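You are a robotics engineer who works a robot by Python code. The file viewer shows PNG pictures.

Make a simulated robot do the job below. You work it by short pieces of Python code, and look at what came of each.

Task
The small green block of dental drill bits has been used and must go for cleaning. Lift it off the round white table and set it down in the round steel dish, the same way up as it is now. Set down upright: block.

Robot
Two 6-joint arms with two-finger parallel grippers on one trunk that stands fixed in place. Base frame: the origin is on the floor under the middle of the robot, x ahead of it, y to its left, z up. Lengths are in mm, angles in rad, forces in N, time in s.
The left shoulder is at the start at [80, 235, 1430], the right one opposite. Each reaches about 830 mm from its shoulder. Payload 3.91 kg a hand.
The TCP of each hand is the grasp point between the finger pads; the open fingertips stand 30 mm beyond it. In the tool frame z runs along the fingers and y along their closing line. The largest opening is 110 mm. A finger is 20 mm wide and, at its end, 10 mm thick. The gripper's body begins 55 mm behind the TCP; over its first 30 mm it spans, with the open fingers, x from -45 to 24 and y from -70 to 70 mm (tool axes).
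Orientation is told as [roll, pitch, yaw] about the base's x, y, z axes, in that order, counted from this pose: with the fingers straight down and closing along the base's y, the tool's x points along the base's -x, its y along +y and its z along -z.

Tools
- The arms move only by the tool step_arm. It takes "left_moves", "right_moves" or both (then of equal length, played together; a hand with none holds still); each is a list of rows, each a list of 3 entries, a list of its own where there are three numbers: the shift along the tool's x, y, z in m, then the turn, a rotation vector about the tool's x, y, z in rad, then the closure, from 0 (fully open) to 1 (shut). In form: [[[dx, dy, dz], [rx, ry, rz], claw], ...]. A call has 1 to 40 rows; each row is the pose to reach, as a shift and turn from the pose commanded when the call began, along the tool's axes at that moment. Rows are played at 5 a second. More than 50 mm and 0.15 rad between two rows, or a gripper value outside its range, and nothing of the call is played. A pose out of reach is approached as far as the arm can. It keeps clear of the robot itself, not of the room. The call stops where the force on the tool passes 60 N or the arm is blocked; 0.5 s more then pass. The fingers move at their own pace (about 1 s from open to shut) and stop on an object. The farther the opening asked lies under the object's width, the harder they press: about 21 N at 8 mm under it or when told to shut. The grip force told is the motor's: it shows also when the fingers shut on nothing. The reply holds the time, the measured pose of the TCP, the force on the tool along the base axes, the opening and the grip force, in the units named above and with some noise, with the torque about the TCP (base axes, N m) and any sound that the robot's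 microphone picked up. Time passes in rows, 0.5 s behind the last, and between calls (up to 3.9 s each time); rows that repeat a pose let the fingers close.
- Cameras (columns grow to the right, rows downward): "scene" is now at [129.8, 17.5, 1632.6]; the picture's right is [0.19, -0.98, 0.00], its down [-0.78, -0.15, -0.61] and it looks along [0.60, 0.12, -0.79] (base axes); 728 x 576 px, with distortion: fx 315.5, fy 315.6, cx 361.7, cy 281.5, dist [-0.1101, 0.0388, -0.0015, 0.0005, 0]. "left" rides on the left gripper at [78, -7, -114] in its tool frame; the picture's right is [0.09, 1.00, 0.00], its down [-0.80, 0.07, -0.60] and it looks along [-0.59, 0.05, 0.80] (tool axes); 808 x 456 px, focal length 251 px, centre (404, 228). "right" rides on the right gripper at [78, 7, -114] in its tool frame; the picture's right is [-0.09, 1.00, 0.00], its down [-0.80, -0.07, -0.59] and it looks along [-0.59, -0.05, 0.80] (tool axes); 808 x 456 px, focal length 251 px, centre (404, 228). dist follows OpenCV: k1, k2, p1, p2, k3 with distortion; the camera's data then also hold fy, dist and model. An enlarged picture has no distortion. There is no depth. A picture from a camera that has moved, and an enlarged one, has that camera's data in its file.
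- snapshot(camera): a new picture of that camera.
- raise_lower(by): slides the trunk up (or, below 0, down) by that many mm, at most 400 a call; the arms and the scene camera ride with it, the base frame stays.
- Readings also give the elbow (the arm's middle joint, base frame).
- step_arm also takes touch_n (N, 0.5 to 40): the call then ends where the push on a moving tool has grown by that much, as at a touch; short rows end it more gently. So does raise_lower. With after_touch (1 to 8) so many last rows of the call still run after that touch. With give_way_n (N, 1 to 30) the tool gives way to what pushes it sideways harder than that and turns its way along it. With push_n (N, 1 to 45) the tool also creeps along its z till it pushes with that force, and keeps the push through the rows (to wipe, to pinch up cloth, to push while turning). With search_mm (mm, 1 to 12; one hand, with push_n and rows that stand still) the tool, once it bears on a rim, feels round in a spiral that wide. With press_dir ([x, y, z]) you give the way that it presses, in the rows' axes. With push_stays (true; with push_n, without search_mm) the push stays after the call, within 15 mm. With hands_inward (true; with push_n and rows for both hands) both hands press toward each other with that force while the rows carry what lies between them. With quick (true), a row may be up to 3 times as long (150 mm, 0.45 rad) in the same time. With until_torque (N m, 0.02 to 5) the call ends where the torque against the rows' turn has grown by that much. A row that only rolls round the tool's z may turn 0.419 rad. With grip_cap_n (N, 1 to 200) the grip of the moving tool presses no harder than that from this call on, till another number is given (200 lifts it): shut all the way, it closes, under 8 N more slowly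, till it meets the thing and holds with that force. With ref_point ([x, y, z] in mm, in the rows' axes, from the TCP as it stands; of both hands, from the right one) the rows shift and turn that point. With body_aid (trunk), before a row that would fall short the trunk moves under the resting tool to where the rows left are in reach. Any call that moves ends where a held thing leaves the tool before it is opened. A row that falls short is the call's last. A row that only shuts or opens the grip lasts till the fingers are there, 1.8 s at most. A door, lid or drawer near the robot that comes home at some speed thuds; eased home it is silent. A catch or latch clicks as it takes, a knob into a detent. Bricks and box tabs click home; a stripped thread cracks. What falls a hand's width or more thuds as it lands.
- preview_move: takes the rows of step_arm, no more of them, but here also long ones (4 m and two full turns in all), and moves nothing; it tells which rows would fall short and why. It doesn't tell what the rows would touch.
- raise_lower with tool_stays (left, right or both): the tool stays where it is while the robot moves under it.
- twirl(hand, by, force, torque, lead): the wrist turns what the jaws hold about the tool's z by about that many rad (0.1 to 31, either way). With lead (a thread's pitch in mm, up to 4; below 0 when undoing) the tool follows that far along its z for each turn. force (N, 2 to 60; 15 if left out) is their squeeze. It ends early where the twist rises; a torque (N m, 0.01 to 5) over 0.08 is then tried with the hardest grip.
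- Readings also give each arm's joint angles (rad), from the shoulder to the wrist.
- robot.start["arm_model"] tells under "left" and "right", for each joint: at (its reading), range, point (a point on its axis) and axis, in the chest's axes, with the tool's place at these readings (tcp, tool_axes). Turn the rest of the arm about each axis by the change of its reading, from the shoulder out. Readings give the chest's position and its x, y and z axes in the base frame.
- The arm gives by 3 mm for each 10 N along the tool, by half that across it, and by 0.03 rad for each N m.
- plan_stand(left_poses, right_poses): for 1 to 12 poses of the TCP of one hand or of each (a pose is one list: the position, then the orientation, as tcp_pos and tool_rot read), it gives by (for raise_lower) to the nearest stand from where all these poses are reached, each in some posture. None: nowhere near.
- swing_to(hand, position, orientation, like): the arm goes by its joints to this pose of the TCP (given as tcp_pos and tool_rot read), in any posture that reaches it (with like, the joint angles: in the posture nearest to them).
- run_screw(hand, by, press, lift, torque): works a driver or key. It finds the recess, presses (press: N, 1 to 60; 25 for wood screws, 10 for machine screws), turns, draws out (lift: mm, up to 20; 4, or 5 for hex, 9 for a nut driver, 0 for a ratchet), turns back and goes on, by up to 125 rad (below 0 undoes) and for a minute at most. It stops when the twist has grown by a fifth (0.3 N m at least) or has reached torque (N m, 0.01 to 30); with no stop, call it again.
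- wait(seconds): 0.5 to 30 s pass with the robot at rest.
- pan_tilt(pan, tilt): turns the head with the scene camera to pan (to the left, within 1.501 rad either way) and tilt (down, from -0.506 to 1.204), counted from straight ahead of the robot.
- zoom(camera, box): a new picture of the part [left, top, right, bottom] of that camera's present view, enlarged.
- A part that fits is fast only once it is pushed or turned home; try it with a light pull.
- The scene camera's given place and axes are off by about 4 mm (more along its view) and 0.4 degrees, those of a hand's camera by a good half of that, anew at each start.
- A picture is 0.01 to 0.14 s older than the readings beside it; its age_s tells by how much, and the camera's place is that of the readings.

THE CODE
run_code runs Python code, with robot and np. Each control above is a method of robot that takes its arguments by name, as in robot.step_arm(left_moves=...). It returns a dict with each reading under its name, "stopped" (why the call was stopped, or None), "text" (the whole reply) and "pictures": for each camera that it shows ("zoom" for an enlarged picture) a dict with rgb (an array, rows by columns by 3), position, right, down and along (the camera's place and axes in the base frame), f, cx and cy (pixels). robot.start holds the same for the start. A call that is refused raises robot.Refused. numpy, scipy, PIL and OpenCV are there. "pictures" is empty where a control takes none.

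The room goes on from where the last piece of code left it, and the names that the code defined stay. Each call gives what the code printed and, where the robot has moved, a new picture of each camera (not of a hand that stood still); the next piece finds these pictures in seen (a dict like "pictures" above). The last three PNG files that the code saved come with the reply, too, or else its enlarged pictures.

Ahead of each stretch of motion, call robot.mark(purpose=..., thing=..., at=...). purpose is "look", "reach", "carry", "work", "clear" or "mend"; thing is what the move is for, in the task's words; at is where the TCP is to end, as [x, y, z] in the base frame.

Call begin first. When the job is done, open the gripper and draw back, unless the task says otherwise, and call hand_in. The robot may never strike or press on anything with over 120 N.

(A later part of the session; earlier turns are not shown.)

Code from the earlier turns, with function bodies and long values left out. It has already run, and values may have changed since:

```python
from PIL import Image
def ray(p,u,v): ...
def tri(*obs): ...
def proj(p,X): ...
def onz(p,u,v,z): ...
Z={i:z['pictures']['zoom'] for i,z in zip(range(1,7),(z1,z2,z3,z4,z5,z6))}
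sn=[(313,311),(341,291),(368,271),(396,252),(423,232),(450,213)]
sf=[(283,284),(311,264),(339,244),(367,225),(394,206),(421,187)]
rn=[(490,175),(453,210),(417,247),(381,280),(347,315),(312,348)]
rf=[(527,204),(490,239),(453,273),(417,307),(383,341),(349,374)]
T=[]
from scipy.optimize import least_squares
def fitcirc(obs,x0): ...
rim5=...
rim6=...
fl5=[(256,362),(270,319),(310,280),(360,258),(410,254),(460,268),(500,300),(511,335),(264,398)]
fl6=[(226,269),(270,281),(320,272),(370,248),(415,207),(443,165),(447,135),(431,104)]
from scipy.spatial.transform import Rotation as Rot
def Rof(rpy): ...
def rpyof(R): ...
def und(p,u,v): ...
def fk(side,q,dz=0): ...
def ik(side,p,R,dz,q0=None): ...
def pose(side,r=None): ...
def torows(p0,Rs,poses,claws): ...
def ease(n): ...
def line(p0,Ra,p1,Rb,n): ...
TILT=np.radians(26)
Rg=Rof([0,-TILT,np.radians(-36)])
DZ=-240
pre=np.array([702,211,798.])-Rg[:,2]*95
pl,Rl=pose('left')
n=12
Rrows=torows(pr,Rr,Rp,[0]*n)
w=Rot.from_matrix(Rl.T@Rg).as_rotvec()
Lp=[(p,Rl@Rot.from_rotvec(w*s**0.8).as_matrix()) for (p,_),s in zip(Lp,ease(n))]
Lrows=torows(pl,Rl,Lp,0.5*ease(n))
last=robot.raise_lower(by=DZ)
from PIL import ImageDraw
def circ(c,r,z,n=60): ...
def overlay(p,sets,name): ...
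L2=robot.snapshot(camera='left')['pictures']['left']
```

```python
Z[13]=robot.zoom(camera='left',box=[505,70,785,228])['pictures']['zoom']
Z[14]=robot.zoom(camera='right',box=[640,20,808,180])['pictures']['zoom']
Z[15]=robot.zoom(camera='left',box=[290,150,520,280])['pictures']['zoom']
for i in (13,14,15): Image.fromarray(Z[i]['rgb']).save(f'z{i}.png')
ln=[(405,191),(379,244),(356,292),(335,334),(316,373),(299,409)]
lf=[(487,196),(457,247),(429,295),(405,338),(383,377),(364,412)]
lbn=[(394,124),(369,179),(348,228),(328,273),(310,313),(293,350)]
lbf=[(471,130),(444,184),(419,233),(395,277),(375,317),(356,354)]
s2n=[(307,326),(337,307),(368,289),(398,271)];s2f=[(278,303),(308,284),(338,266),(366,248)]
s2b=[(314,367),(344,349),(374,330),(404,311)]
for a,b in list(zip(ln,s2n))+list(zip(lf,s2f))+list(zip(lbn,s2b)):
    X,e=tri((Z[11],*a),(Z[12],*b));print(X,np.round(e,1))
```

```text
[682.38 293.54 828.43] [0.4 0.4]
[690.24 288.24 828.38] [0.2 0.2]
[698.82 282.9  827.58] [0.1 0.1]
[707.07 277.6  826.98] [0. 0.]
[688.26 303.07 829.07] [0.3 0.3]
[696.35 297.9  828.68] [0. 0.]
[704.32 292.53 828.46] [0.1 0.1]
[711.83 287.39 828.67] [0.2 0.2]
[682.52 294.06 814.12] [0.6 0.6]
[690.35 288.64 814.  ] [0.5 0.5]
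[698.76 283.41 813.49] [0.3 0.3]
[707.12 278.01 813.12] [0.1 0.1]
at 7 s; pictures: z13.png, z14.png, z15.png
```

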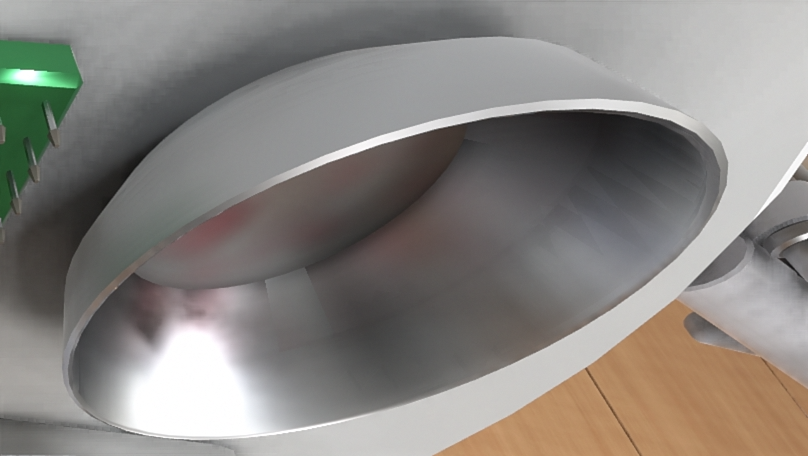

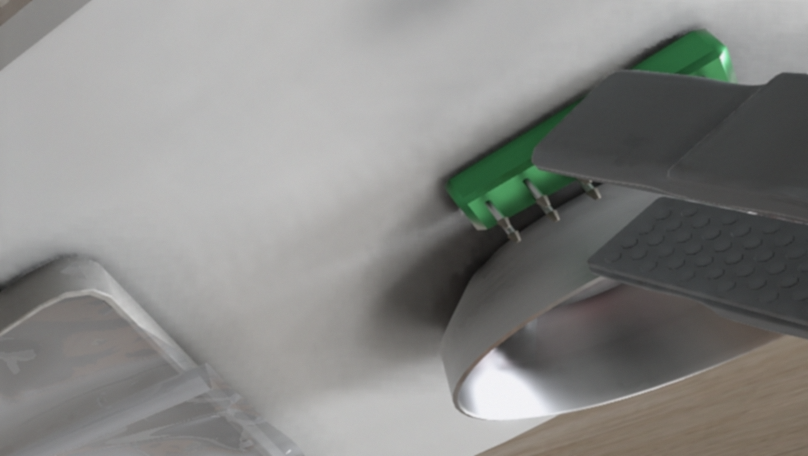

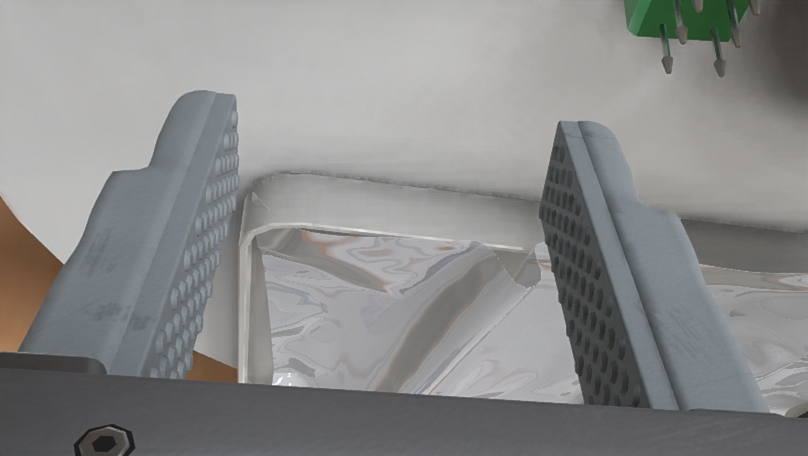

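```python
camof={2:0,5:0,12:0,1:0,10:1,11:1,13:1,15:1,4:2,6:2,14:2}
def adj(i,b,vb=None):
    p=dict(Z[i]);M=np.c_[p['right'],p['down'],p['along']]
    U,_,Vt=np.linalg.svd(M);M=U@Vt
    bb=b[camof[i]]
    p['position']=p['position']+M@bb[:3]+(0 if vb is None else vb)
    M=M@Rot.from_rotvec(bb[3:]).as_matrix()
    p['right'],p['down'],p['along']=M.T
    return p
# (view, block pose, row sign, tip?, first index, pixels)
BO=[(2,0,-1,1,0,sn),(2,0,1,1,0,sf),(4,0,-1,1,0,rn),(4,0,1,1,0,rf),
 (2,0,-1,0,0,[(316,343),(343,324),(371,304),(399,285),(426,265),(452,246)]),(4,0,-1,0,0,[(457,152),(421,188),(386,223),(352,257),(319,289),(285,321)]),
 (10,0,-1,1,0,[(87,8),(85,40),(83,72),(80,102),(78,131),(76,158)]),(10,0,1,1,0,[(121,11),(118,44),(115,75),(112,105),(109,134),(106,161)]),
 (11,1,-1,1,0,ln),(11,1,1,1,0,lf),(11,1,-1,0,0,lbn),(11,1,1,0,0,lbf),(12,1,-1,1,0,s2n),(12,1,1,1,0,s2f),(12,1,-1,0,0,s2b),(14,1,-1,0,4,[(527,182),(489,203)])]
RIM={5:rim5,6:rim6,10:[(381,2),(368,60),(366,120),(380,172),(420,212),(480,227),(550,211),(620,171),(690,102),(749,5)],
 13:[(63,362),(80,318),(130,264),(220,205),(330,153),(450,117),(580,99),(670,109),(718,143),(727,175),(712,220),(660,273),(560,338),(440,393),(330,425),(210,440),(120,432),(75,402)],
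 14:[(455,398),(475,417),(520,420),(580,410),(660,389),(740,361),(470,365),(510,335)],12:[(70,191),(150,199),(230,188),(295,167)]}
FL={5:fl5,6:fl6,10:[(415,10),(417,55),(440,96),(483,110),(530,98),(580,63),(622,8)],13:[(135,273),(170,286),(215,289),(270,281),(340,255),(410,207),(450,165),(465,132)]}
grp={2:0,5:0,12:1,10:2,11:3,13:3,15:3,4:4,6:4,14:5}
pL,RL=pose('left')
def bit(x,k,sg,tip,i):
    c=x[18+3*k:21+3*k];a=np.array([np.cos(c[2]),np.sin(c[2])]);nn=np.array([-a[1],a[0]])
    return np.r_[c[:2]+a*(i-2.5)*x[24]+nn*sg*x[25]/2,x[26]+tip*x[27]]
def res(x):
    b=x[:18].reshape(3,6);vb=x[35:53].reshape(6,3);r=[]
    V={i:adj(i,b,vb[grp[i]]) for i in grp}
    for v,k,sg,tip,i0,px in BO:
        for j,uv in enumerate(px): r+=list((proj(V[v],bit(x,k,sg,tip,i0+j))-uv)/1.5)
    for D,z,rad in ((RIM,x[30],x[31]),(FL,x[32],x[33])):
        for v,px in D.items():
            for uv in px:
                P=onz(V[v],*uv,z);r.append((np.hypot(*(P[:2]-x[28:30]))-rad)/0.6)
    p15=adj(15,b)
    for sg,uv in ((-1,(236,95)),(1,(559,122))):
        r+=list((proj(p15,pL+RL@[x[34],sg*28,30])-uv)/5)
    r.append((x[34]-9.5)/1)
    r+=list(b[0,:3]/[3,3,5])+list(b[0,3:]/0.006)
    for k in (1,2): r+=list(b[k,:3]/[1.8,1.8,3])+list(b[k,3:]/0.004)
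    r+=list(vb.ravel()/0.7)
    return np.array(r)
x0=np.r_[np.zeros(18),701,211,-.63,705,285,-.6,9.6,12,810,15,764,355,838,60,796,38,9.5,np.zeros(18)]
s=least_squares(res,x0,x_scale='jac');X=s.x;sd=np.sqrt(np.diag(np.linalg.inv(s.jac.T@s.jac)))
np.set_printoptions(precision=3,suppress=True)
print('rms',np.sqrt(np.mean(s.fun**2)));B=X[:18].reshape(3,6);print(B)
for nme,sl in (('old',slice(18,21)),('new',slice(21,24)),('pitch,row,top,bit',slice(24,28)),('dish',slice(28,35))): print(nme,X[sl],sd[sl])
print(X[35:].reshape(6,3))
p=adj(11,B,X[35+9:35+12])
c=X[21:23];a=np.array([np.cos(X[23]),np.sin(X[23])]);nn=np.array([-a[1],a[0]])
for nme,uv,dz in (('top corner',(371,99),0),('top corner',(516,109),0),('top far',(262,362),0),('top far',(371,369),0),('band top',(372,77),-2.5),('band top',(520,89),-2.5),('band bottom',(365,36),-12),('band bottom',(506,46),-12),('band bottom',(365,36),-14),('side',(347,47),-12),('side',(247,315),-12)):
    P=onz(p,*uv,X[26]+dz);print(nme,dz,(P[:2]-c)@a,(P[:2]-c)@nn)
```

```text
rms 0.755501192259665
[[ 1.358  1.757  8.474  0.     0.    -0.003]
 [-1.566 -2.484 -0.869  0.001 -0.001 -0.001]
 [-1.074 -0.333 -1.032 -0.004 -0.001 -0.007]]
old [700.005 208.27   -0.63 ] [1.191 0.997 0.004]
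new [707.97  283.83   -0.601] [1.218 1.018 0.004]
pitch,row,top,bit [  9.582  12.031 807.061  14.266] [0.037 0.089 1.31  0.12 ]
dish [760.886 350.519 838.577  59.485 796.714  37.743   8.897] [1.254 1.117 1.257 0.19  1.358 0.215 0.845]
[[-0.065  0.115  0.064]
 [ 0.103 -0.183 -0.254]
 [ 0.393  0.671 -0.185]
 [-0.381 -0.447  0.41 ]
 [ 0.028 -0.521  0.064]
 [-0.077  0.366 -0.099]]
top corner 0 -27.893041797005743 -10.693418223224619
top corner 0 -27.953747864341214 11.077009878986063
top far 0 27.55761580672321 -10.8349029835366
top far 0 27.53895011506073 10.560927469909348
band top -2.5 -29.657107105800186 -10.880716154451965
band top -2.5 -29.45504471149415 11.41977721946365
band bottom -12 -29.864182497797515 -10.739365192709396
band bottom -12 -29.91320193040111 10.944063732290786
band bottom -14 -28.64937774949088 -10.013342491723803
side -12 -27.978161891664584 -12.814780907062014
side -12 27.388162877141824 -12.846215547106135
at 7 s; pictures: none, as the robot has not moved
```

```python
VB=X[35:].reshape(6,3);V={i:adj(i,B,VB[grp[i]]) for i in grp}
tt=lambda P:RL.T@(P-pL)
for nme,obs in (('step +x',[(15,112,171),(14,778,73),(12,570,338)]),('tip +x',[(15,190,92),(14,620,70),(12,614,380)]),('tip -x',[(14,533,160),(12,667,322)]),('step -x',[(14,665,178),(12,630,268)])):
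    P,e=tri(*[(V[i],u,v) for i,u,v in obs]);print(nme,tt(P),np.round(e,1))
def onplane(p,u,v,ax,val):
    o,d=ray(p,u,v);o=tt(o);d=RL.T@d;return o+d*(val-o[ax])/d[ax]
for xv in (8,10):
  print('x=',xv)
  for uv in [(236,95),(216,93),(190,92),(170,112),(148,168),(112,171),(92,208),(60,272),(20,352),(105,372),(138,374),(559,122),(579,122),(600,124),(620,150),(638,202),(675,214),(700,275),(770,412),(680,408),(650,407)]:
    print(uv,onplane(V[15],*uv,0,xv))
print('inner face')
for uv in [(236,95),(138,374),(238,190),(190,376)]: print(uv,onplane(V[15],*uv,1,-28))
for uv in [(559,122),(645,405),(540,210),(586,403)]: print(uv,onplane(V[15],*uv,1,28))
for uv in [(660,197),(588,264),(805,222),(805,330)]: print(uv,onplane(V[14],*uv,1,28))
D=X[28:30]
sets=[(circ(D,59.5,838.6,120),'blue'),(circ(D,57.5,838.6,120),'cyan'),(circ(D,54,815,120),'red'),(circ(D,42,794,120),'yellow')]
overlay(V[13],sets,'o1.png');overlay(V[12],sets,'o2.png');overlay(V[5],sets,'o3.png')
```

```text
step +x [  9.82  -43.113  -0.992] [0.5 0.9 0.6]
tip +x [  9.297 -37.599  27.906] [0.4 0.8 0.6]
tip -x [-10.065 -37.742  27.352] [0.7 0.7]
step -x [-10.729 -41.657  -0.585] [0.2 0.2]
x= 8
(236, 95) [  8.    -29.566  30.478]
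(216, 93) [  8.    -33.165  30.639]
(190, 92) [  8.    -37.717  30.202]
(170, 112) [  8.    -39.528  21.885]
(148, 168) [  8.    -38.889   2.752]
(112, 171) [  8.    -43.923   1.068]
(92, 208) [  8.    -43.999  -9.453]
(60, 272) [  8.    -43.793 -24.785]
(20, 352) [  8.    -43.585 -40.183]
(105, 372) [  8.    -33.345 -42.564]
(138, 374) [  8.    -29.664 -42.548]
(559, 122) [ 8.    29.227 30.018]
(579, 122) [ 8.    33.046 30.678]
(600, 124) [ 8.    36.94  30.547]
(620, 150) [ 8.    38.724 20.933]
(638, 202) [ 8.    38.131  3.674]
(675, 214) [ 8.    43.429  0.862]
(700, 275) [  8.     42.948 -15.25 ]
(770, 412) [  8.     43.862 -42.187]
(680, 408) [  8.     32.965 -42.476]
(650, 407) [  8.     29.357 -42.626]
x= 10
(236, 95) [ 10.    -28.9    26.346]
(216, 93) [ 10.    -32.397  26.502]
(190, 92) [ 10.    -36.82   26.077]
(170, 112) [ 10.    -38.581  17.995]
(148, 168) [ 10.    -37.96   -0.597]
(112, 171) [ 10.    -42.852  -2.234]
(92, 208) [ 10.    -42.925 -12.457]
(60, 272) [ 10.    -42.725 -27.356]
(20, 352) [ 10.    -42.523 -42.32 ]
(105, 372) [ 10.    -32.572 -44.632]
(138, 374) [ 10.    -28.995 -44.617]
(559, 122) [10.    28.232 25.898]
(579, 122) [10.    31.943 26.539]
(600, 124) [10.    35.727 26.412]
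(620, 150) [10.   37.46 17.07]
(638, 202) [10.    36.885  0.299]
(675, 214) [10.    42.032 -2.434]
(700, 275) [ 10.     41.565 -18.09 ]
(770, 412) [ 10.     42.454 -44.267]
(680, 408) [ 10.     31.865 -44.547]
(650, 407) [ 10.     28.358 -44.693]
inner face
(236, 95) [ 12.703 -28.     20.76 ]
(138, 374) [ 12.975 -28.    -47.696]
(238, 190) [ -5.605 -28.     20.243]
(190, 376) [ -8.361 -28.    -25.359]
(559, 122) [10.466 28.    24.938]
(645, 405) [  9.681  28.    -44.091]
(540, 210) [-8.003 28.    25.012]
(586, 403) [ -7.843  28.    -26.264]
(660, 197) [ 9.673 28.    28.647]
(588, 264) [-10.048  28.     27.579]
(805, 222) [10.751 28.    -0.324]
(805, 330) [-11.212  28.    -20.312]
at 7 s; pictures: o1.png, o2.png, o3.png
```

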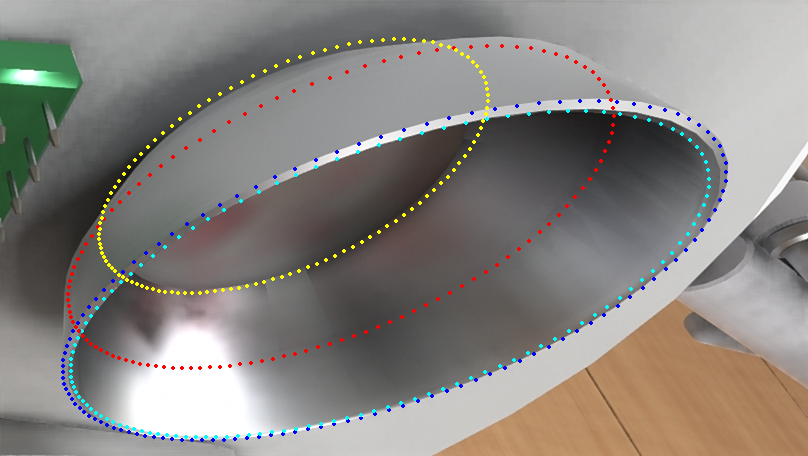

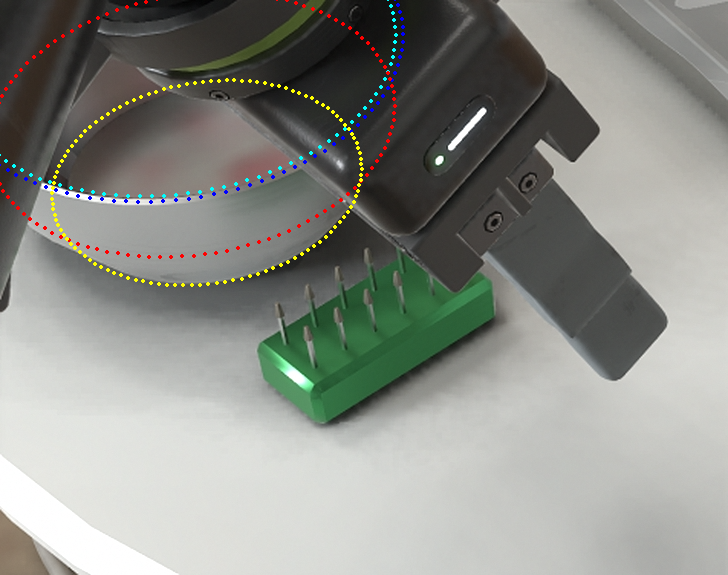

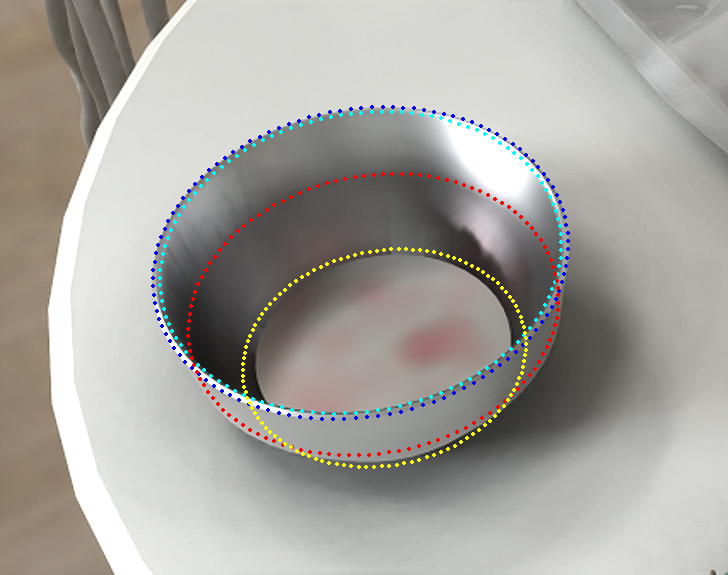

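```python
def fpts(h):
    P=[]
    for sg in (-1,1):
        for z in np.arange(-55,30.1,1.):
            th,wd=(10,10) if z>0 else (15,11.5)
            for x in np.linspace(-wd,wd,7): P.append([x,sg*(h+th),z])
    return np.array(P)
def segd(r,z,prof):
    d=np.full(len(r),1e9)
    for (r0,z0),(r1,z1) in zip(prof[:-1],prof[1:]):
        v=np.array([r1-r0,z1-z0]);t=np.clip(((r-r0)*v[0]+(z-z0)*v[1])/(v@v),0,1)
        d=np.minimum(d,np.hypot(r-r0-t*v[0],z-z0-t*v[1]))
    return d
OUT=[(41,793),(56,815),(59.7,838.6)];INN=[(37.7,796.7),(53,816),(57.3,838.6)]
def clr(p,R,h,inside):
    W=p+fpts(h)@R.T;r=np.hypot(*(W[:,:2]-D).T);z=W[:,2];prof=INN if inside else OUT
    d=segd(r,z,prof);rw=np.interp(z,[q[1] for q in prof],[q[0] for q in prof])
    bad=((r>rw) if inside else (r<rw))&(z<838.6)
    return (np.where(bad,-d,d)).min()
for t in (22,26,30,34):
    tr=np.radians(t);R=Rof([0,-tr,X[23]])
    for a0 in (0,-4,-8,-12,-16):
        zt=793+2+10*np.sin(tr)
        p=np.r_[c+a*a0,zt]-R[:,2]*30
        p2=np.r_[D+a*(a0+3),zt+3.7]-R[:,2]*30
        print(t,a0,'pick',round(clr(p,R,12.8+3,False),1),'place',round(clr(p2,R,12.8+3.5,True),1))
```

```text
22 0 pick -4.6 place 10.8
22 -4 pick -3.8 place 9.7
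22 -8 pick -2.7 place 8.0
22 -12 pick -1.4 place 6.0
22 -16 pick 0.1 place 3.8
26 0 pick -4.1 place 10.9
26 -4 pick -3.1 place 9.8
26 -8 pick -1.9 place 8.2
26 -12 pick -0.6 place 6.2
26 -16 pick 0.9 place 3.8
30 0 pick -3.5 place 11.0
30 -4 pick -2.4 place 9.9
30 -8 pick -1.2 place 7.1
30 -12 pick 0.2 place 4.1
30 -16 pick 1.8 place 1.3
34 0 pick -2.9 place 9.9
34 -4 pick -1.8 place 7.1
34 -8 pick -0.5 place 4.3
34 -12 pick 1.0 place 1.4
34 -16 pick 2.8 place -1.6
at 7 s; pictures: none, as the robot has not moved
```

```python
a3=np.r_[a,0];n3=np.r_[nn,0];up=np.array([0,0,1.]);c3=np.r_[c,0]
Rg=Rof([0,-TILT,X[23]])
def bez(P,s):
    P=[np.array(p,float) for p in P]
    while len(P)>1: P=[p*(1-s)+q*s for p,q in zip(P[:-1],P[1:])]
    return P[0]
def slerp(Ra,Rb,s): return Ra@Rot.from_rotvec(Rot.from_matrix(Ra.T@Rb).as_rotvec()*s).as_matrix()
pre=c3+a3*-46+n3*-1+up*857
p0,Rs=pose('left')
path=[(bez([p0,p0-a3*30+n3*25,pre-Rg[:,2]*18-n3*6,pre],s),slerp(Rs,Rg,s)) for s in ease(8)]
for p,R in path: print(round((p-c3)@a3,1),round((p-c3)@n3,1),round(p[2],1),round(clr(p,R,17,False),1),round(clr(p,R,28,False),1))
rows=torows(p0,Rs,path,[0.6]+[0.7]*7)
print(robot.preview_move(left_moves=rows)['text'])
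for aa,nv,z in ((-42,-1,850),(-38,-1,843),(-35,-1,838),(-32,-2.5,833),(-29,-4.5,829),(-26.5,-5.5,826.5)):
    print(aa,nv,z,round(clr(c3+a3*aa+n3*nv+up*z,Rg,17,False),1))
```

```text
-9.3 -63.0 885.0 63.6 53.0
-18.7 -54.0 884.3 55.9 45.5
-30.0 -40.9 881.8 44.9 35.1
-40.0 -26.5 877.1 32.4 23.5
-46.1 -14.0 870.8 20.7 12.5
-47.8 -5.7 864.2 11.8 3.5
-46.9 -1.9 859.1 7.8 -1.7
-46.0 -1.0 857.0 6.9 -2.6
every row is in reach
-42 -1 850 6.3
-38 -1 843 5.9
-35 -1 838 4.9
-32 -2.5 833 2.3
-29 -4.5 829 3.5
-26.5 -5.5 826.5 3.8
at 7 s; pictures: scene
```

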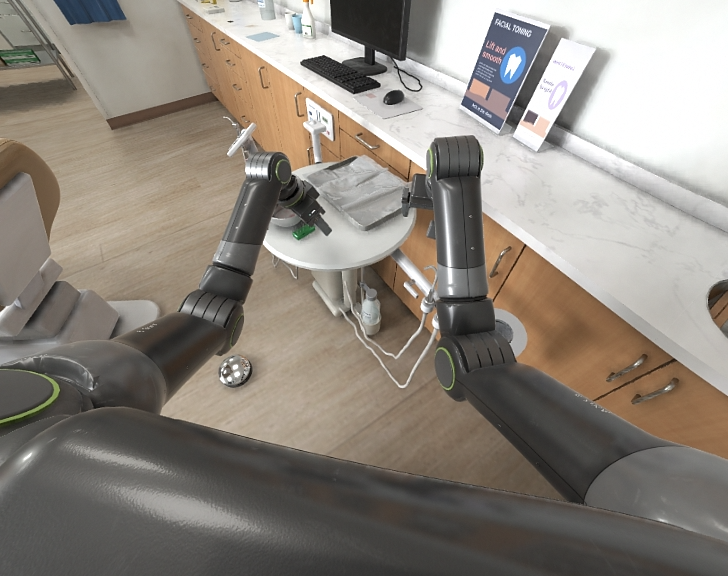

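```python
robot.mark(purpose='reach',thing='small green block of dental drill bits',at=pre.tolist())
last=robot.step_arm(left_moves=rows)
print(last['text'],pre)
Z[16]=robot.zoom(camera='left',box=[310,110,560,251])['pictures']['zoom']
Z[17]=robot.zoom(camera='right',box=[670,10,808,120])['pictures']['zoom']
Z[18]=robot.zoom(camera='scene',box=[268,200,338,255])['pictures']['zoom']
camof.update({16:1,17:2,18:0})
bits=[bit(X,1,sg,tip,i) for sg in (-1,1) for tip in (0,1) for i in range(6)]
for i in (16,17,18): overlay(adj(i,B),[(bits,'red'),(circ(D,59.5,838.6,120),'blue')],f'z{i}.png')
```

```text
clock: 9.1
left_tcp_pos: [671.1, 310.3, 855.0]
left_tool_rot: [-0.004, -0.456, -0.598]
left_force: [-0.4, -0.5, 0.3]
left_moment: [-0.01, 0.02, -0.01]
left_finger_gap: 32.9
left_gripper_force: 0.0
left_joint angles: [0.653, 0.419, 0.0, 1.236, 0.646, -1.503, -0.543]
left_elbow: [314.2, 357.0, 954.6]
right_tcp_pos: [647.2, -37.2, 970.8]
right_tool_rot: [-0.006, -0.5, 0.001]
right_force: [-0.3, -0.5, -0.4]
right_moment: [0.0, 0.02, 0.03]
right_finger_gap: 109.9
right_gripper_force: 0.1
right_joint angles: [0.826, -0.29, 0.0, 1.475, -0.307, -1.782, 0.22]
right_elbow: [326.5, -105.7, 970.8]
left joints allow a turn about the tool's z of: [2.443, -3.491]
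trunk travel left (down, up): [-685.0, 255.0]
chest position: [6.0, 2.6, 1189.7]
chest axes: [[1.0, 0.0, -0.0049], [0.0, 1.0, -0.0015], [0.0049, 0.0015, 1.0]]
head pan, tilt: [0.192, 0.915] [669.458 309.007 857.   ]
at 9 s; pictures: scene, left, z16.png, z17.png, z18.png
```

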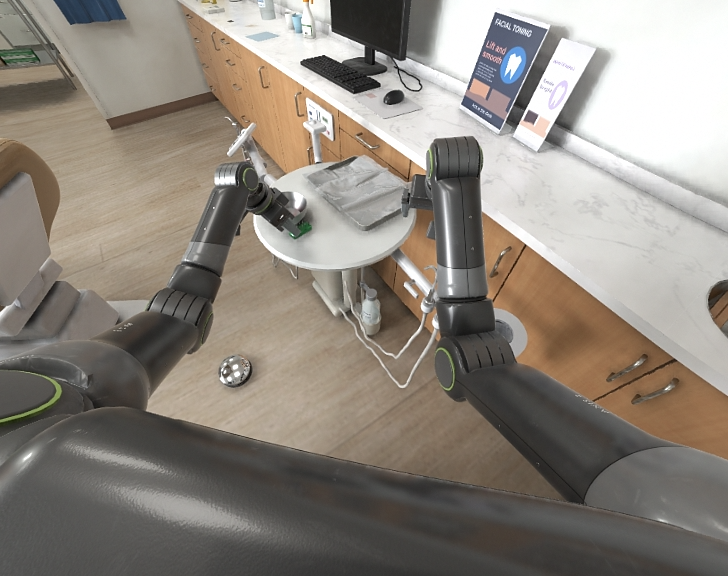

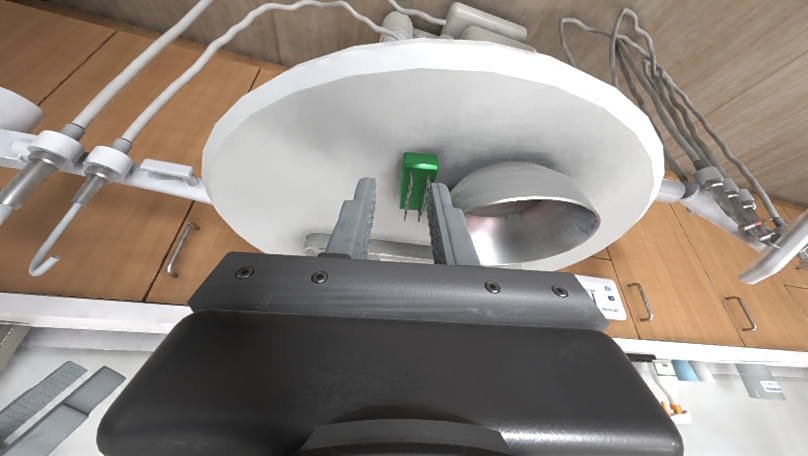

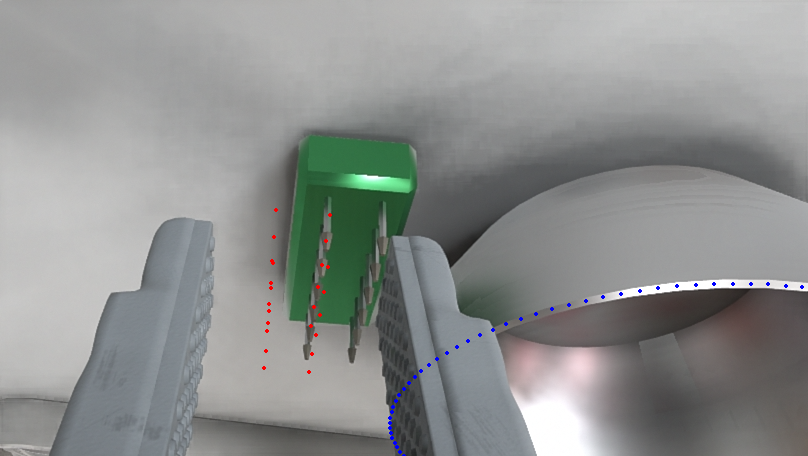

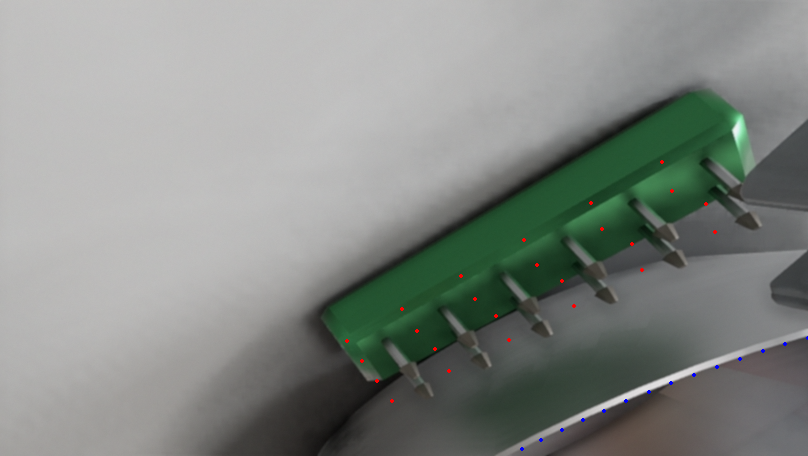

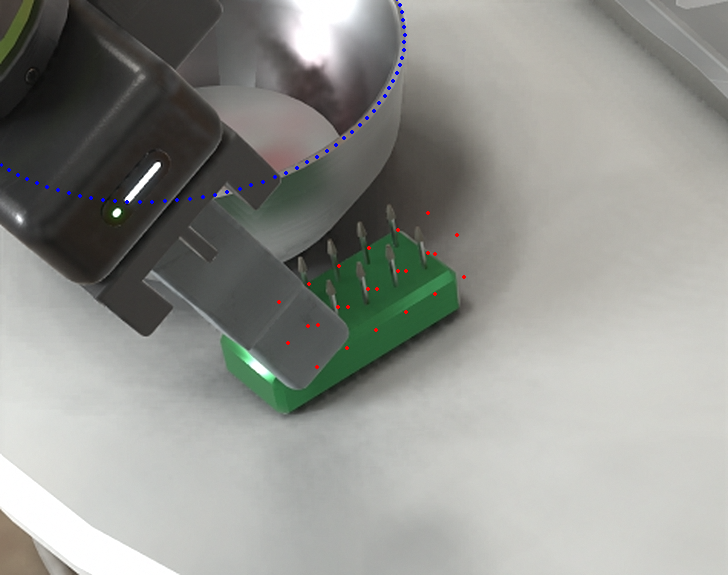

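```python
last=robot.wait(seconds=0.5);print(last['text'])
Z[19]=robot.zoom(camera='left',box=[310,110,560,251])['pictures']['zoom']
Z[20]=robot.zoom(camera='right',box=[670,10,808,120])['pictures']['zoom']
Z[21]=robot.zoom(camera='scene',box=[268,200,338,255])['pictures']['zoom']
Z[22]=robot.zoom(camera='left',box=[345,143,495,228])['pictures']['zoom']
Z[23]=robot.zoom(camera='left',box=[410,150,620,269])['pictures']['zoom']
camof.update({19:1,20:2,21:0,22:1,23:1})
def gmask(im):
    im=im.astype(int);return (im[...,1]-im[...,0]>30)&(im[...,1]-im[...,2]>20)
for i,j in ((16,19),(17,20),(18,21)):
    print([np.argwhere(gmask(Z[k]['rgb'])).mean(0) for k in (i,j)])
for i in (22,23): Image.fromarray(Z[i]['rgb']).save(f'z{i}.png')
```

```text
clock: 9.6
left_tcp_pos: [671.1, 310.4, 855.3]
left_tool_rot: [-0.002, -0.456, -0.598]
left_force: [1.0, 0.5, 0.4]
left_mean force: [0.28, -0.08, 0.06]
left_moment: [-0.01, 0.02, -0.02]
left_finger_gap: 32.9
left_gripper_force: 0.1
left_joint angles: [0.653, 0.419, 0.0, 1.237, 0.646, -1.503, -0.541]
left_elbow: [314.2, 357.0, 954.6]
right_tcp_pos: [647.1, -37.1, 970.8]
right_tool_rot: [-0.006, -0.5, 0.001]
right_force: [-0.2, 0.1, 0.4]
right_mean force: [0.19, -0.03, -0.39]
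right_moment: [0.02, 0.01, -0.01]
right_finger_gap: 109.9
right_gripper_force: 0.1
right_joint angles: [0.826, -0.29, 0.0, 1.475, -0.307, -1.782, 0.22]
right_elbow: [326.5, -105.7, 970.8]
trunk travel left (down, up): [-685.0, 255.0]
chest position: [5.9, 2.6, 1189.7]
chest axes: [[1.0, 0.0, -0.0049], [0.0, 1.0, -0.0015], [0.0049, 0.0015, 1.0]]
head pan, tilt: [0.192, 0.915]
[array([217.461, 344.593]), array([217.198, 343.065])]
[array([226.506, 548.322]), array([229.564, 545.36 ])]
[array([317.394, 362.188]), array([317.736, 361.43 ])]
at 10 s; pictures: scene, z22.png, z23.png
```

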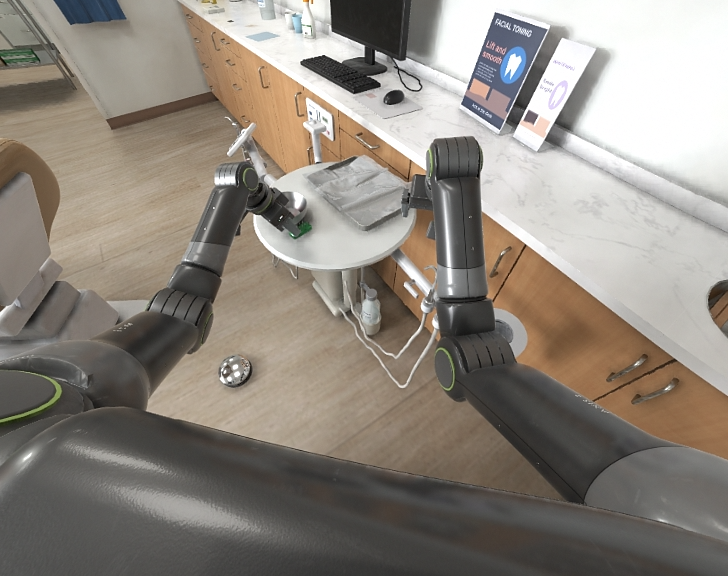

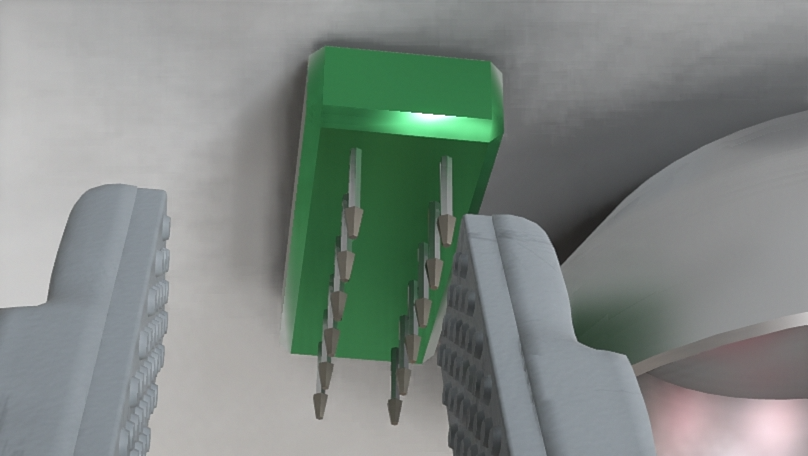

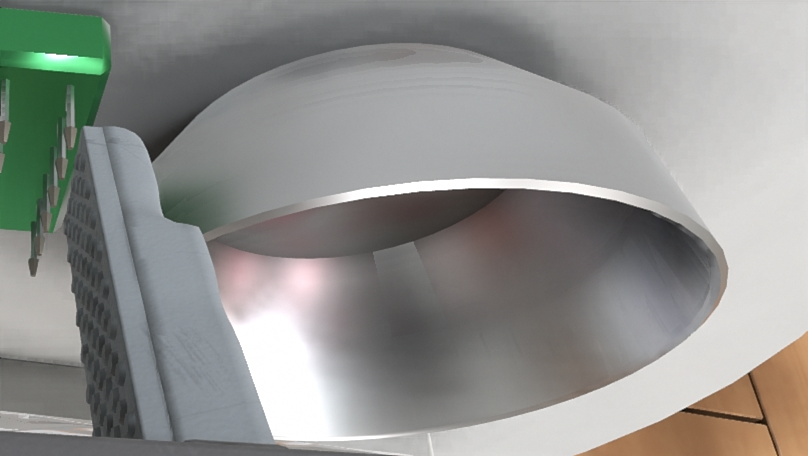

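```python
grp.update({22:6,23:6,17:7,18:8})
BO2=BO+[(22,2,-1,1,0,[(353,237),(345,281),(338,320),(331,356),(325,389),(320,419)]),(22,2,1,1,0,[(447,245),(434,288),(423,327),(413,362),(403,395),(394,425)]),
 (22,2,-1,0,0,[(356,150)]),(22,2,1,0,0,[(446,158)]),
 (17,2,-1,0,0,[(706,161),(635,201),(567,239),(504,275),(443,309),(386,341)]),(17,2,1,1,0,[(759,228),(686,266),(616,303),(551,336),(489,367),(430,396)]),
 (18,2,-1,1,2,[(329,280),(360,262),(389,244),(418,227)]),(18,2,1,1,2,[(301,257),(331,239),(361,222),(390,205)]),(18,2,-1,0,3,[(366,302),(395,285),(424,267)])]
RIM[23]=[(206,233),(300,202),(400,184),(500,178),(600,187),(680,212),(720,246),(727,275),(705,320),(650,361),(560,399),(460,426),(340,440)]
FL[23]=[(220,243),(270,255),(320,258),(380,250),(440,231),(500,193)]
def bit(x,k,sg,tip,i):
    c=x[18+3*k:21+3*k] if k<2 else x[62:65]
    a=np.array([np.cos(c[2]),np.sin(c[2])]);nn=np.array([-a[1],a[0]])
    return np.r_[c[:2]+a*(i-2.5)*x[24]+nn*sg*x[25]/2,x[26]+tip*x[27]]
pL2,RL2=pose('left')
def res2(x):
    b=x[:18].reshape(3,6);vb=x[35:62].reshape(9,3);r=[]
    V={i:adj(i,b,vb[grp[i]]) for i in grp}
    for v,k,sg,tip,i0,px in BO2:
        for j,uv in enumerate(px): r+=list((proj(V[v],bit(x,k,sg,tip,i0+j))-uv)/(1.5 if k!=1 or v==11 else 8))
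    for DD,z,rad in ((RIM,x[30],x[31]),(FL,x[32],x[33])):
        for v,px in DD.items():
            for uv in px:
                P=onz(V[v],*uv,z);r.append((np.hypot(*(P[:2]-x[28:30]))-rad)/0.6)
    for sg,uv in ((-1,(236,95)),(1,(559,122))): r+=list((proj(adj(15,b),pL+RL@[x[34],sg*28.7,x[65]])-uv)/4)
    for sg,uv in ((-1,(166,190)),(1,(464,215))): r+=list((proj(adj(22,b),pL2+RL2@[x[34],sg*17.2,x[65]])-uv)/5)
    r+=[(x[34]-9.5)/1,(x[65]-29.5)/1]
    r+=list(b[0,:3]/[3,3,5])+list(b[0,3:]/0.006)
    for k in (1,2): r+=list(b[k,:3]/[1.8,1.8,3])+list(b[k,3:]/0.004)
    r+=list(vb.ravel()/0.7)
    return np.array(r)
s=least_squares(res2,np.r_[X[:53],np.zeros(9),709,296,-.6,29],x_scale='jac');X2=s.x
print('rms',np.sqrt(np.mean(s.fun**2)));B=X2[:18].reshape(3,6);print(B);print(X2[18:35]);print(X2[62:]);print(X2[35:62].reshape(9,3))
c=X2[62:64];yaw=X2[64];D=X2[28:30]
a=np.array([np.cos(yaw),np.sin(yaw)]);nn=np.array([-a[1],a[0]]);a3=np.r_[a,0];n3=np.r_[nn,0];c3=np.r_[c,0]
print('dish rel',(D-c)@a,(D-c)@nn,'tcp rel',(pL2-c3)@a3,(pL2-c3)@n3)
VB=X2[35:62].reshape(9,3);V={i:adj(i,B,VB[grp[i]]) for i in grp}
# outer profile of the dish from its silhouettes
sil={23:[(152,162),(190,122),(225,94),(280,65),(340,48),(400,43),(460,51),(520,69),(580,91),(615,111),(650,152),(690,205)],13:[(66,290),(80,240),(150,152),(220,98),(300,62),(400,44),(500,37),(560,45),(620,76)],5:[(215,410),(270,446),(340,461),(400,460),(460,437),(520,395),(555,340)]}
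for z in range(793,840,4):
    print(z,[round(min(np.hypot(*(onz(V[v],*uv,z)[:2]-D)) for uv in px),1) for v,px in sil.items()])
```

```text
rms 0.6977171955183925
[[ 0.92   1.752  7.671  0.001  0.    -0.003]
 [-0.794 -2.587 -1.042 -0.001  0.    -0.   ]
 [-0.394  0.556 -0.26  -0.002 -0.001 -0.007]]
[700.644 208.947  -0.631 708.626 284.786  -0.6     9.585  11.977 806.969
  14.167 761.798 351.474 838.143  59.592 796.189  37.823   9.144]
[710.415 295.936  -0.605  28.902]
[[ 0.224  0.019  0.029]
 [-0.384 -0.206 -0.558]
 [ 0.02   0.626 -0.15 ]
 [ 0.094 -0.398 -0.235]
 [-0.088 -0.555  0.25 ]
 [-0.008  0.343 -0.765]
 [-0.267 -0.119  0.411]
 [ 0.224  0.149  0.666]
 [ 0.185  0.141  0.352]]
dish rel 10.678358172294852 74.9043323953156 tcp rel -40.56440623943552 -10.461645669615192
793 [np.float64(39.0), np.float64(39.8), np.float64(39.8)]
797 [np.float64(42.6), np.float64(43.2), np.float64(42.8)]
801 [np.float64(45.6), np.float64(46.0), np.float64(45.8)]
805 [np.float64(48.6), np.float64(49.1), np.float64(48.9)]
809 [np.float64(51.5), np.float64(52.4), np.float64(51.9)]
813 [np.float64(54.4), np.float64(54.2), np.float64(54.9)]
817 [np.float64(55.1), np.float64(55.3), np.float64(56.3)]
821 [np.float64(56.2), np.float64(56.6), np.float64(57.9)]
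825 [np.float64(57.8), np.float64(57.5), np.float64(59.7)]
829 [np.float64(57.9), np.float64(59.0), np.float64(61.4)]
833 [np.float64(58.9), np.float64(61.0), np.float64(63.3)]
837 [np.float64(60.9), np.float64(63.4), np.float64(65.3)]
at 10 s; pictures: none, as the robot has not moved
```

```python
OUT=[(39.8,793),(54.5,813),(59.7,838.4)];INN=[(37.8,796.2),(52,814),(57.3,838.4)]
Rg=Rof([0,-TILT,yaw]);p0,Rs=pose('left')
wp=[(-42,-9.6,854.6),(-44.8,-7.3,852.3),(-47.3,-3.8,847.8),(-47.8,-1.1,842),(-46.3,-0.4,836),(-44.5,-0.4,831),(-43.2,-0.8,827.8),(-42.8,-1.0,827)]
path=[(c3+a3*x+n3*y+up*z,slerp(Rs,Rg,min(1,(i+1)/4))) for i,(x,y,z) in enumerate(wp)]
print([round(clr(p,R,16.5,False),1) for p,R in path])
rows=torows(p0,Rs,path,[0.7]*len(path))
piv=c3+a3*13
for th in (15,20,25):
    Rz=Rot.from_euler('z',th,degrees=True).as_matrix()
    print(th,[round(clr(piv+Rz@(c3+a3*(a0-13.2)+up*827-piv),Rz@Rg,16.5,False),1) for a0 in (-30,-20,-12,-8,-4)])
print(robot.preview_move(left_moves=rows)['text'])
```

```text
[np.float64(7.0), np.float64(6.8), np.float64(6.2), np.float64(5.5), np.float64(5.0), np.float64(3.4), np.float64(3.4), np.float64(3.4)]
15 [np.float64(16.7), np.float64(8.7), np.float64(2.7), np.float64(-0.1), np.float64(-2.8)]
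20 [np.float64(20.2), np.float64(12.7), np.float64(6.3), np.float64(3.3), np.float64(0.3)]
25 [np.float64(23.5), np.float64(16.0), np.float64(9.9), np.float64(6.7), np.float64(3.5)]
every row is in reach
at 10 s; pictures: scene
```

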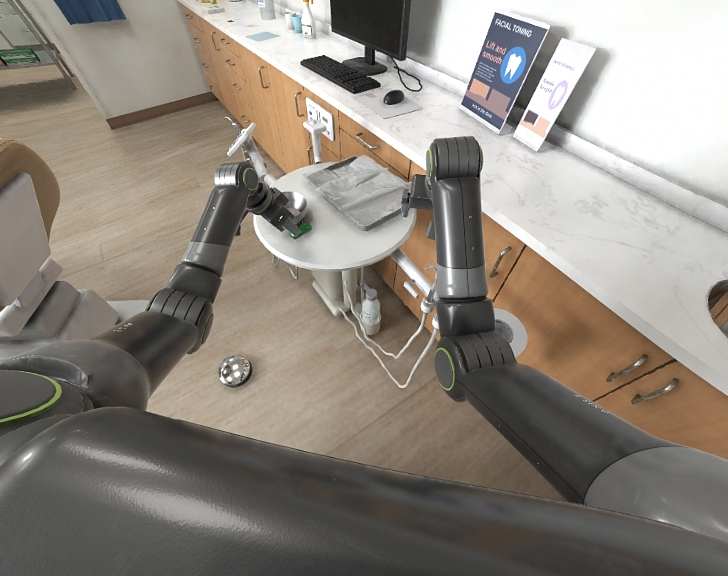

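```python
robot.mark(purpose='reach',thing='small green block of dental drill bits',at=path[-1][0].tolist())
last=robot.step_arm(left_moves=rows,touch_n=4)
print(last['text'],path[-1][0])
p,_=pose('left');print((p-c3)@a3,(p-c3)@n3)
def bitsat(cc,yw,ztop=807):
    aa=np.array([np.cos(yw),np.sin(yw)]);n_=np.array([-aa[1],aa[0]])
    return [np.r_[cc+aa*(i-2.5)*9.585+n_*sg*6,ztop+tip*14.17] for sg in (-1,1) for tip in (0,1) for i in range(6)]
def views(k,bits,lb=[310,130,560,271],rb=[650,0,808,130],sb=[262,195,338,255]):
    for j,(cam,box,ci) in enumerate((('left',lb,1),('right',rb,2),('scene',sb,0))):
        Z[k+j]=robot.zoom(camera=cam,box=box)['pictures']['zoom'];camof[k+j]=ci
        overlay(adj(k+j,B),[(bits,'red'),(circ(D,59.6,838.1,120),'blue')],f'z{k+j}.png')
views(30,bitsat(c,yaw))
```

```text
clock: 11.5
left_tcp_pos: [675.4, 319.9, 828.6]
left_tool_rot: [0.003, -0.449, -0.609]
left_force: [-0.8, -0.3, 0.0]
left_moment: [-0.03, -0.02, 0.0]
left_finger_gap: 32.9
left_gripper_force: 0.2
left_joint angles: [0.649, 0.414, 0.0, 1.141, 0.642, -1.428, -0.607]
left_elbow: [311.6, 358.4, 952.7]
right_tcp_pos: [647.2, -37.2, 970.7]
right_tool_rot: [-0.006, -0.5, 0.001]
right_force: [0.1, -1.0, 0.2]
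right_moment: [-0.01, -0.03, 0.03]
right_finger_gap: 109.9
right_gripper_force: 0.1
right_joint angles: [0.826, -0.29, 0.0, 1.475, -0.307, -1.782, 0.22]
right_elbow: [326.5, -105.7, 970.8]
left joints allow a turn about the tool's z of: [2.269, -3.491]
trunk travel left (down, up): [-685.0, 255.0]
chest position: [6.0, 2.6, 1189.7]
chest axes: [[1.0, 0.0, -0.005], [0.0, 1.0, -0.0015], [0.005, 0.0015, 1.0]]
head pan, tilt: [0.192, 0.915] [674.642 319.454 827.   ]
-42.43023756392262 -0.20208069498969297
at 12 s; pictures: scene, left, z30.png, z31.png, z32.png
```

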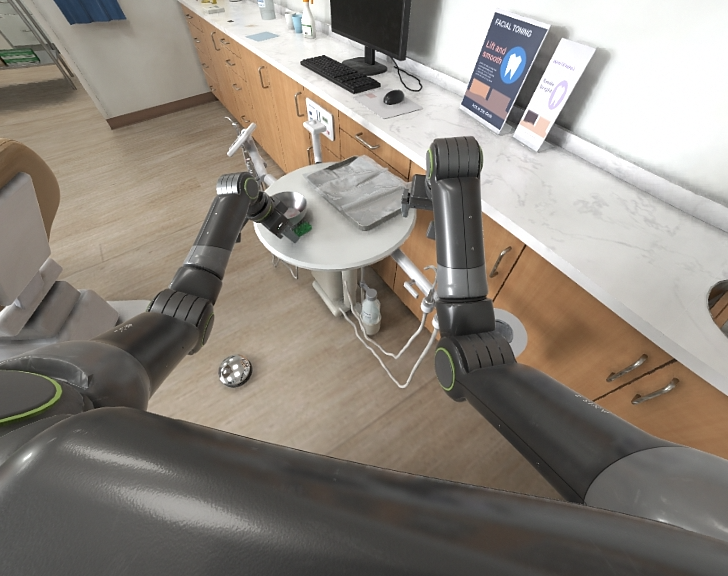

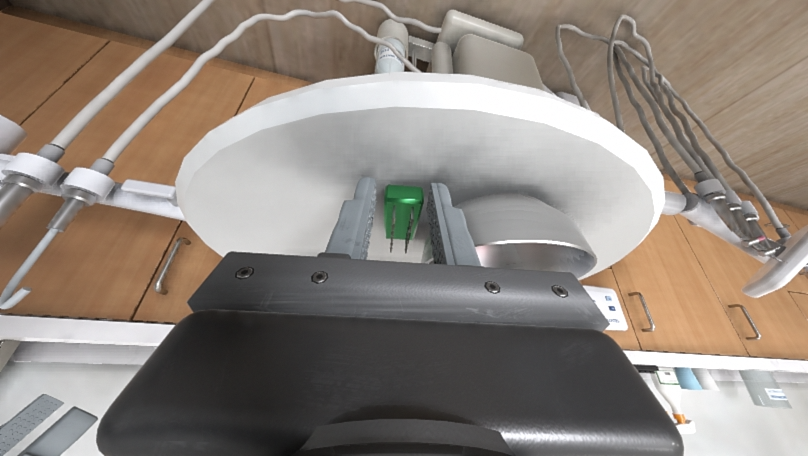

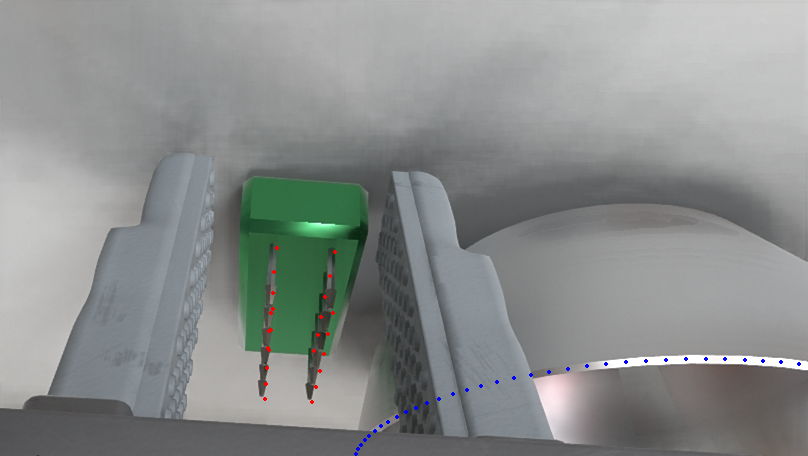

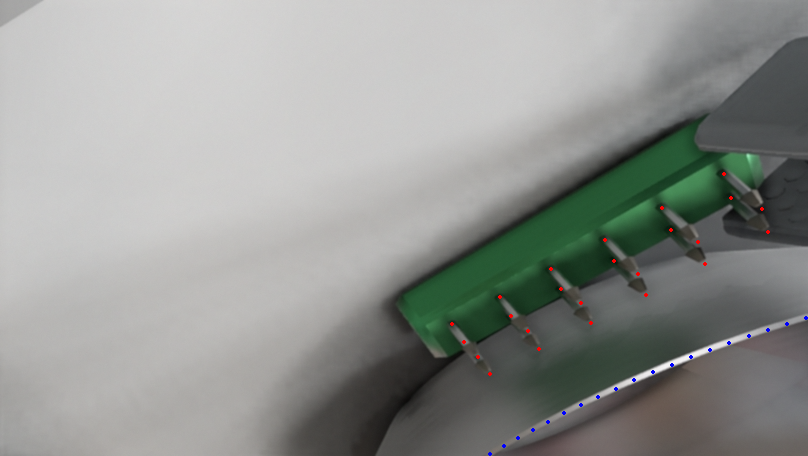

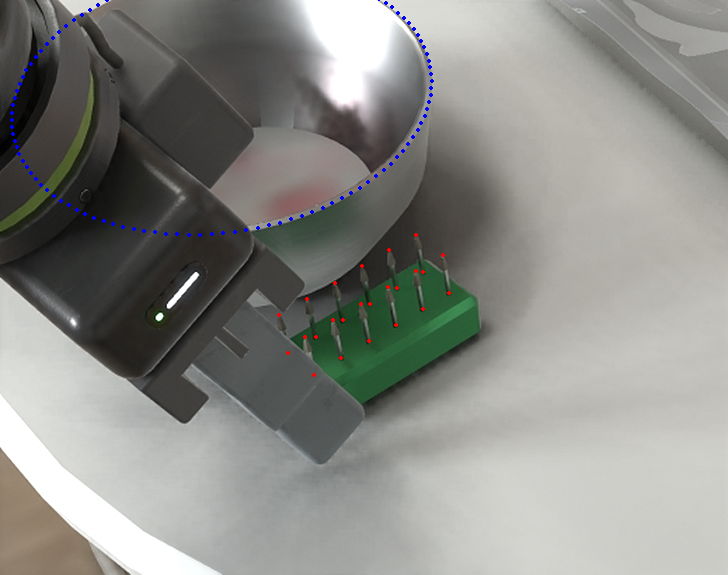

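```python
p0,Rs=pose('left')
b0=c3+a3*-40.5+n3*-3.6+up*827
path=[(c3+a3*-41+n3*-2+up*827.2,Rg)]
for s_ in ease(7):
    Rz=Rot.from_euler('z',24*s_,degrees=True).as_matrix()
    path.append((piv+Rz@(b0-piv),Rz@Rg))
print([round(clr(p,R,16.5,False),1) for p,R in path])
robot.mark(purpose='work',thing='small green block of dental drill bits (nudge its end clear of the dish)',at=path[-1][0].tolist())
last=robot.step_arm(left_moves=torows(p0,Rs,path,[0.7]*len(path)),touch_n=5)
print(last['text'],path[-1][0])
c_pred=(piv+Rz@(c3-piv))[:2];yaw_pred=yaw+np.radians(24);print(c_pred,yaw_pred)
views(33,bitsat(c_pred,yaw_pred))
```

```text
[np.float64(2.9), np.float64(4.9), np.float64(7.9), np.float64(11.9), np.float64(16.2), np.float64(19.9), np.float64(22.0), np.float64(22.8)]
clock: 13.4
left_tcp_pos: [665.2, 294.2, 827.1]
left_tool_rot: [-0.006, -0.459, -0.185]
left_force: [0.8, 0.3, -0.4]
left_moment: [0.02, 0.02, 0.02]
left_finger_gap: 32.9
left_gripper_force: 0.0
left_joint angles: [0.581, 0.307, 0.0, 1.318, 0.37, -1.433, -0.112]
left_elbow: [297.8, 324.3, 924.2]
right_tcp_pos: [647.2, -37.2, 970.8]
right_tool_rot: [-0.006, -0.5, 0.001]
right_force: [0.1, -0.2, 0.1]
right_moment: [0.0, 0.01, -0.05]
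right_finger_gap: 109.9
right_gripper_force: 0.1
right_joint angles: [0.826, -0.29, 0.0, 1.473, -0.307, -1.78, 0.22]
right_elbow: [326.5, -105.7, 970.8]
left joints allow a turn about the tool's z of: [2.793, -2.967]
trunk travel left (down, up): [-685.0, 255.0]
chest position: [5.8, 2.3, 1189.7]
chest axes: [[1.0, 0.0, -0.0048], [0.0, 1.0, -0.0012], [0.0048, 0.0012, 1.0]]
head pan, tilt: [0.192, 0.915] [667.866 294.901 827.   ]
[708.333 290.947] -0.18605768406070067
at 13 s; pictures: scene, left, z33.png, z34.png, z35.png
```

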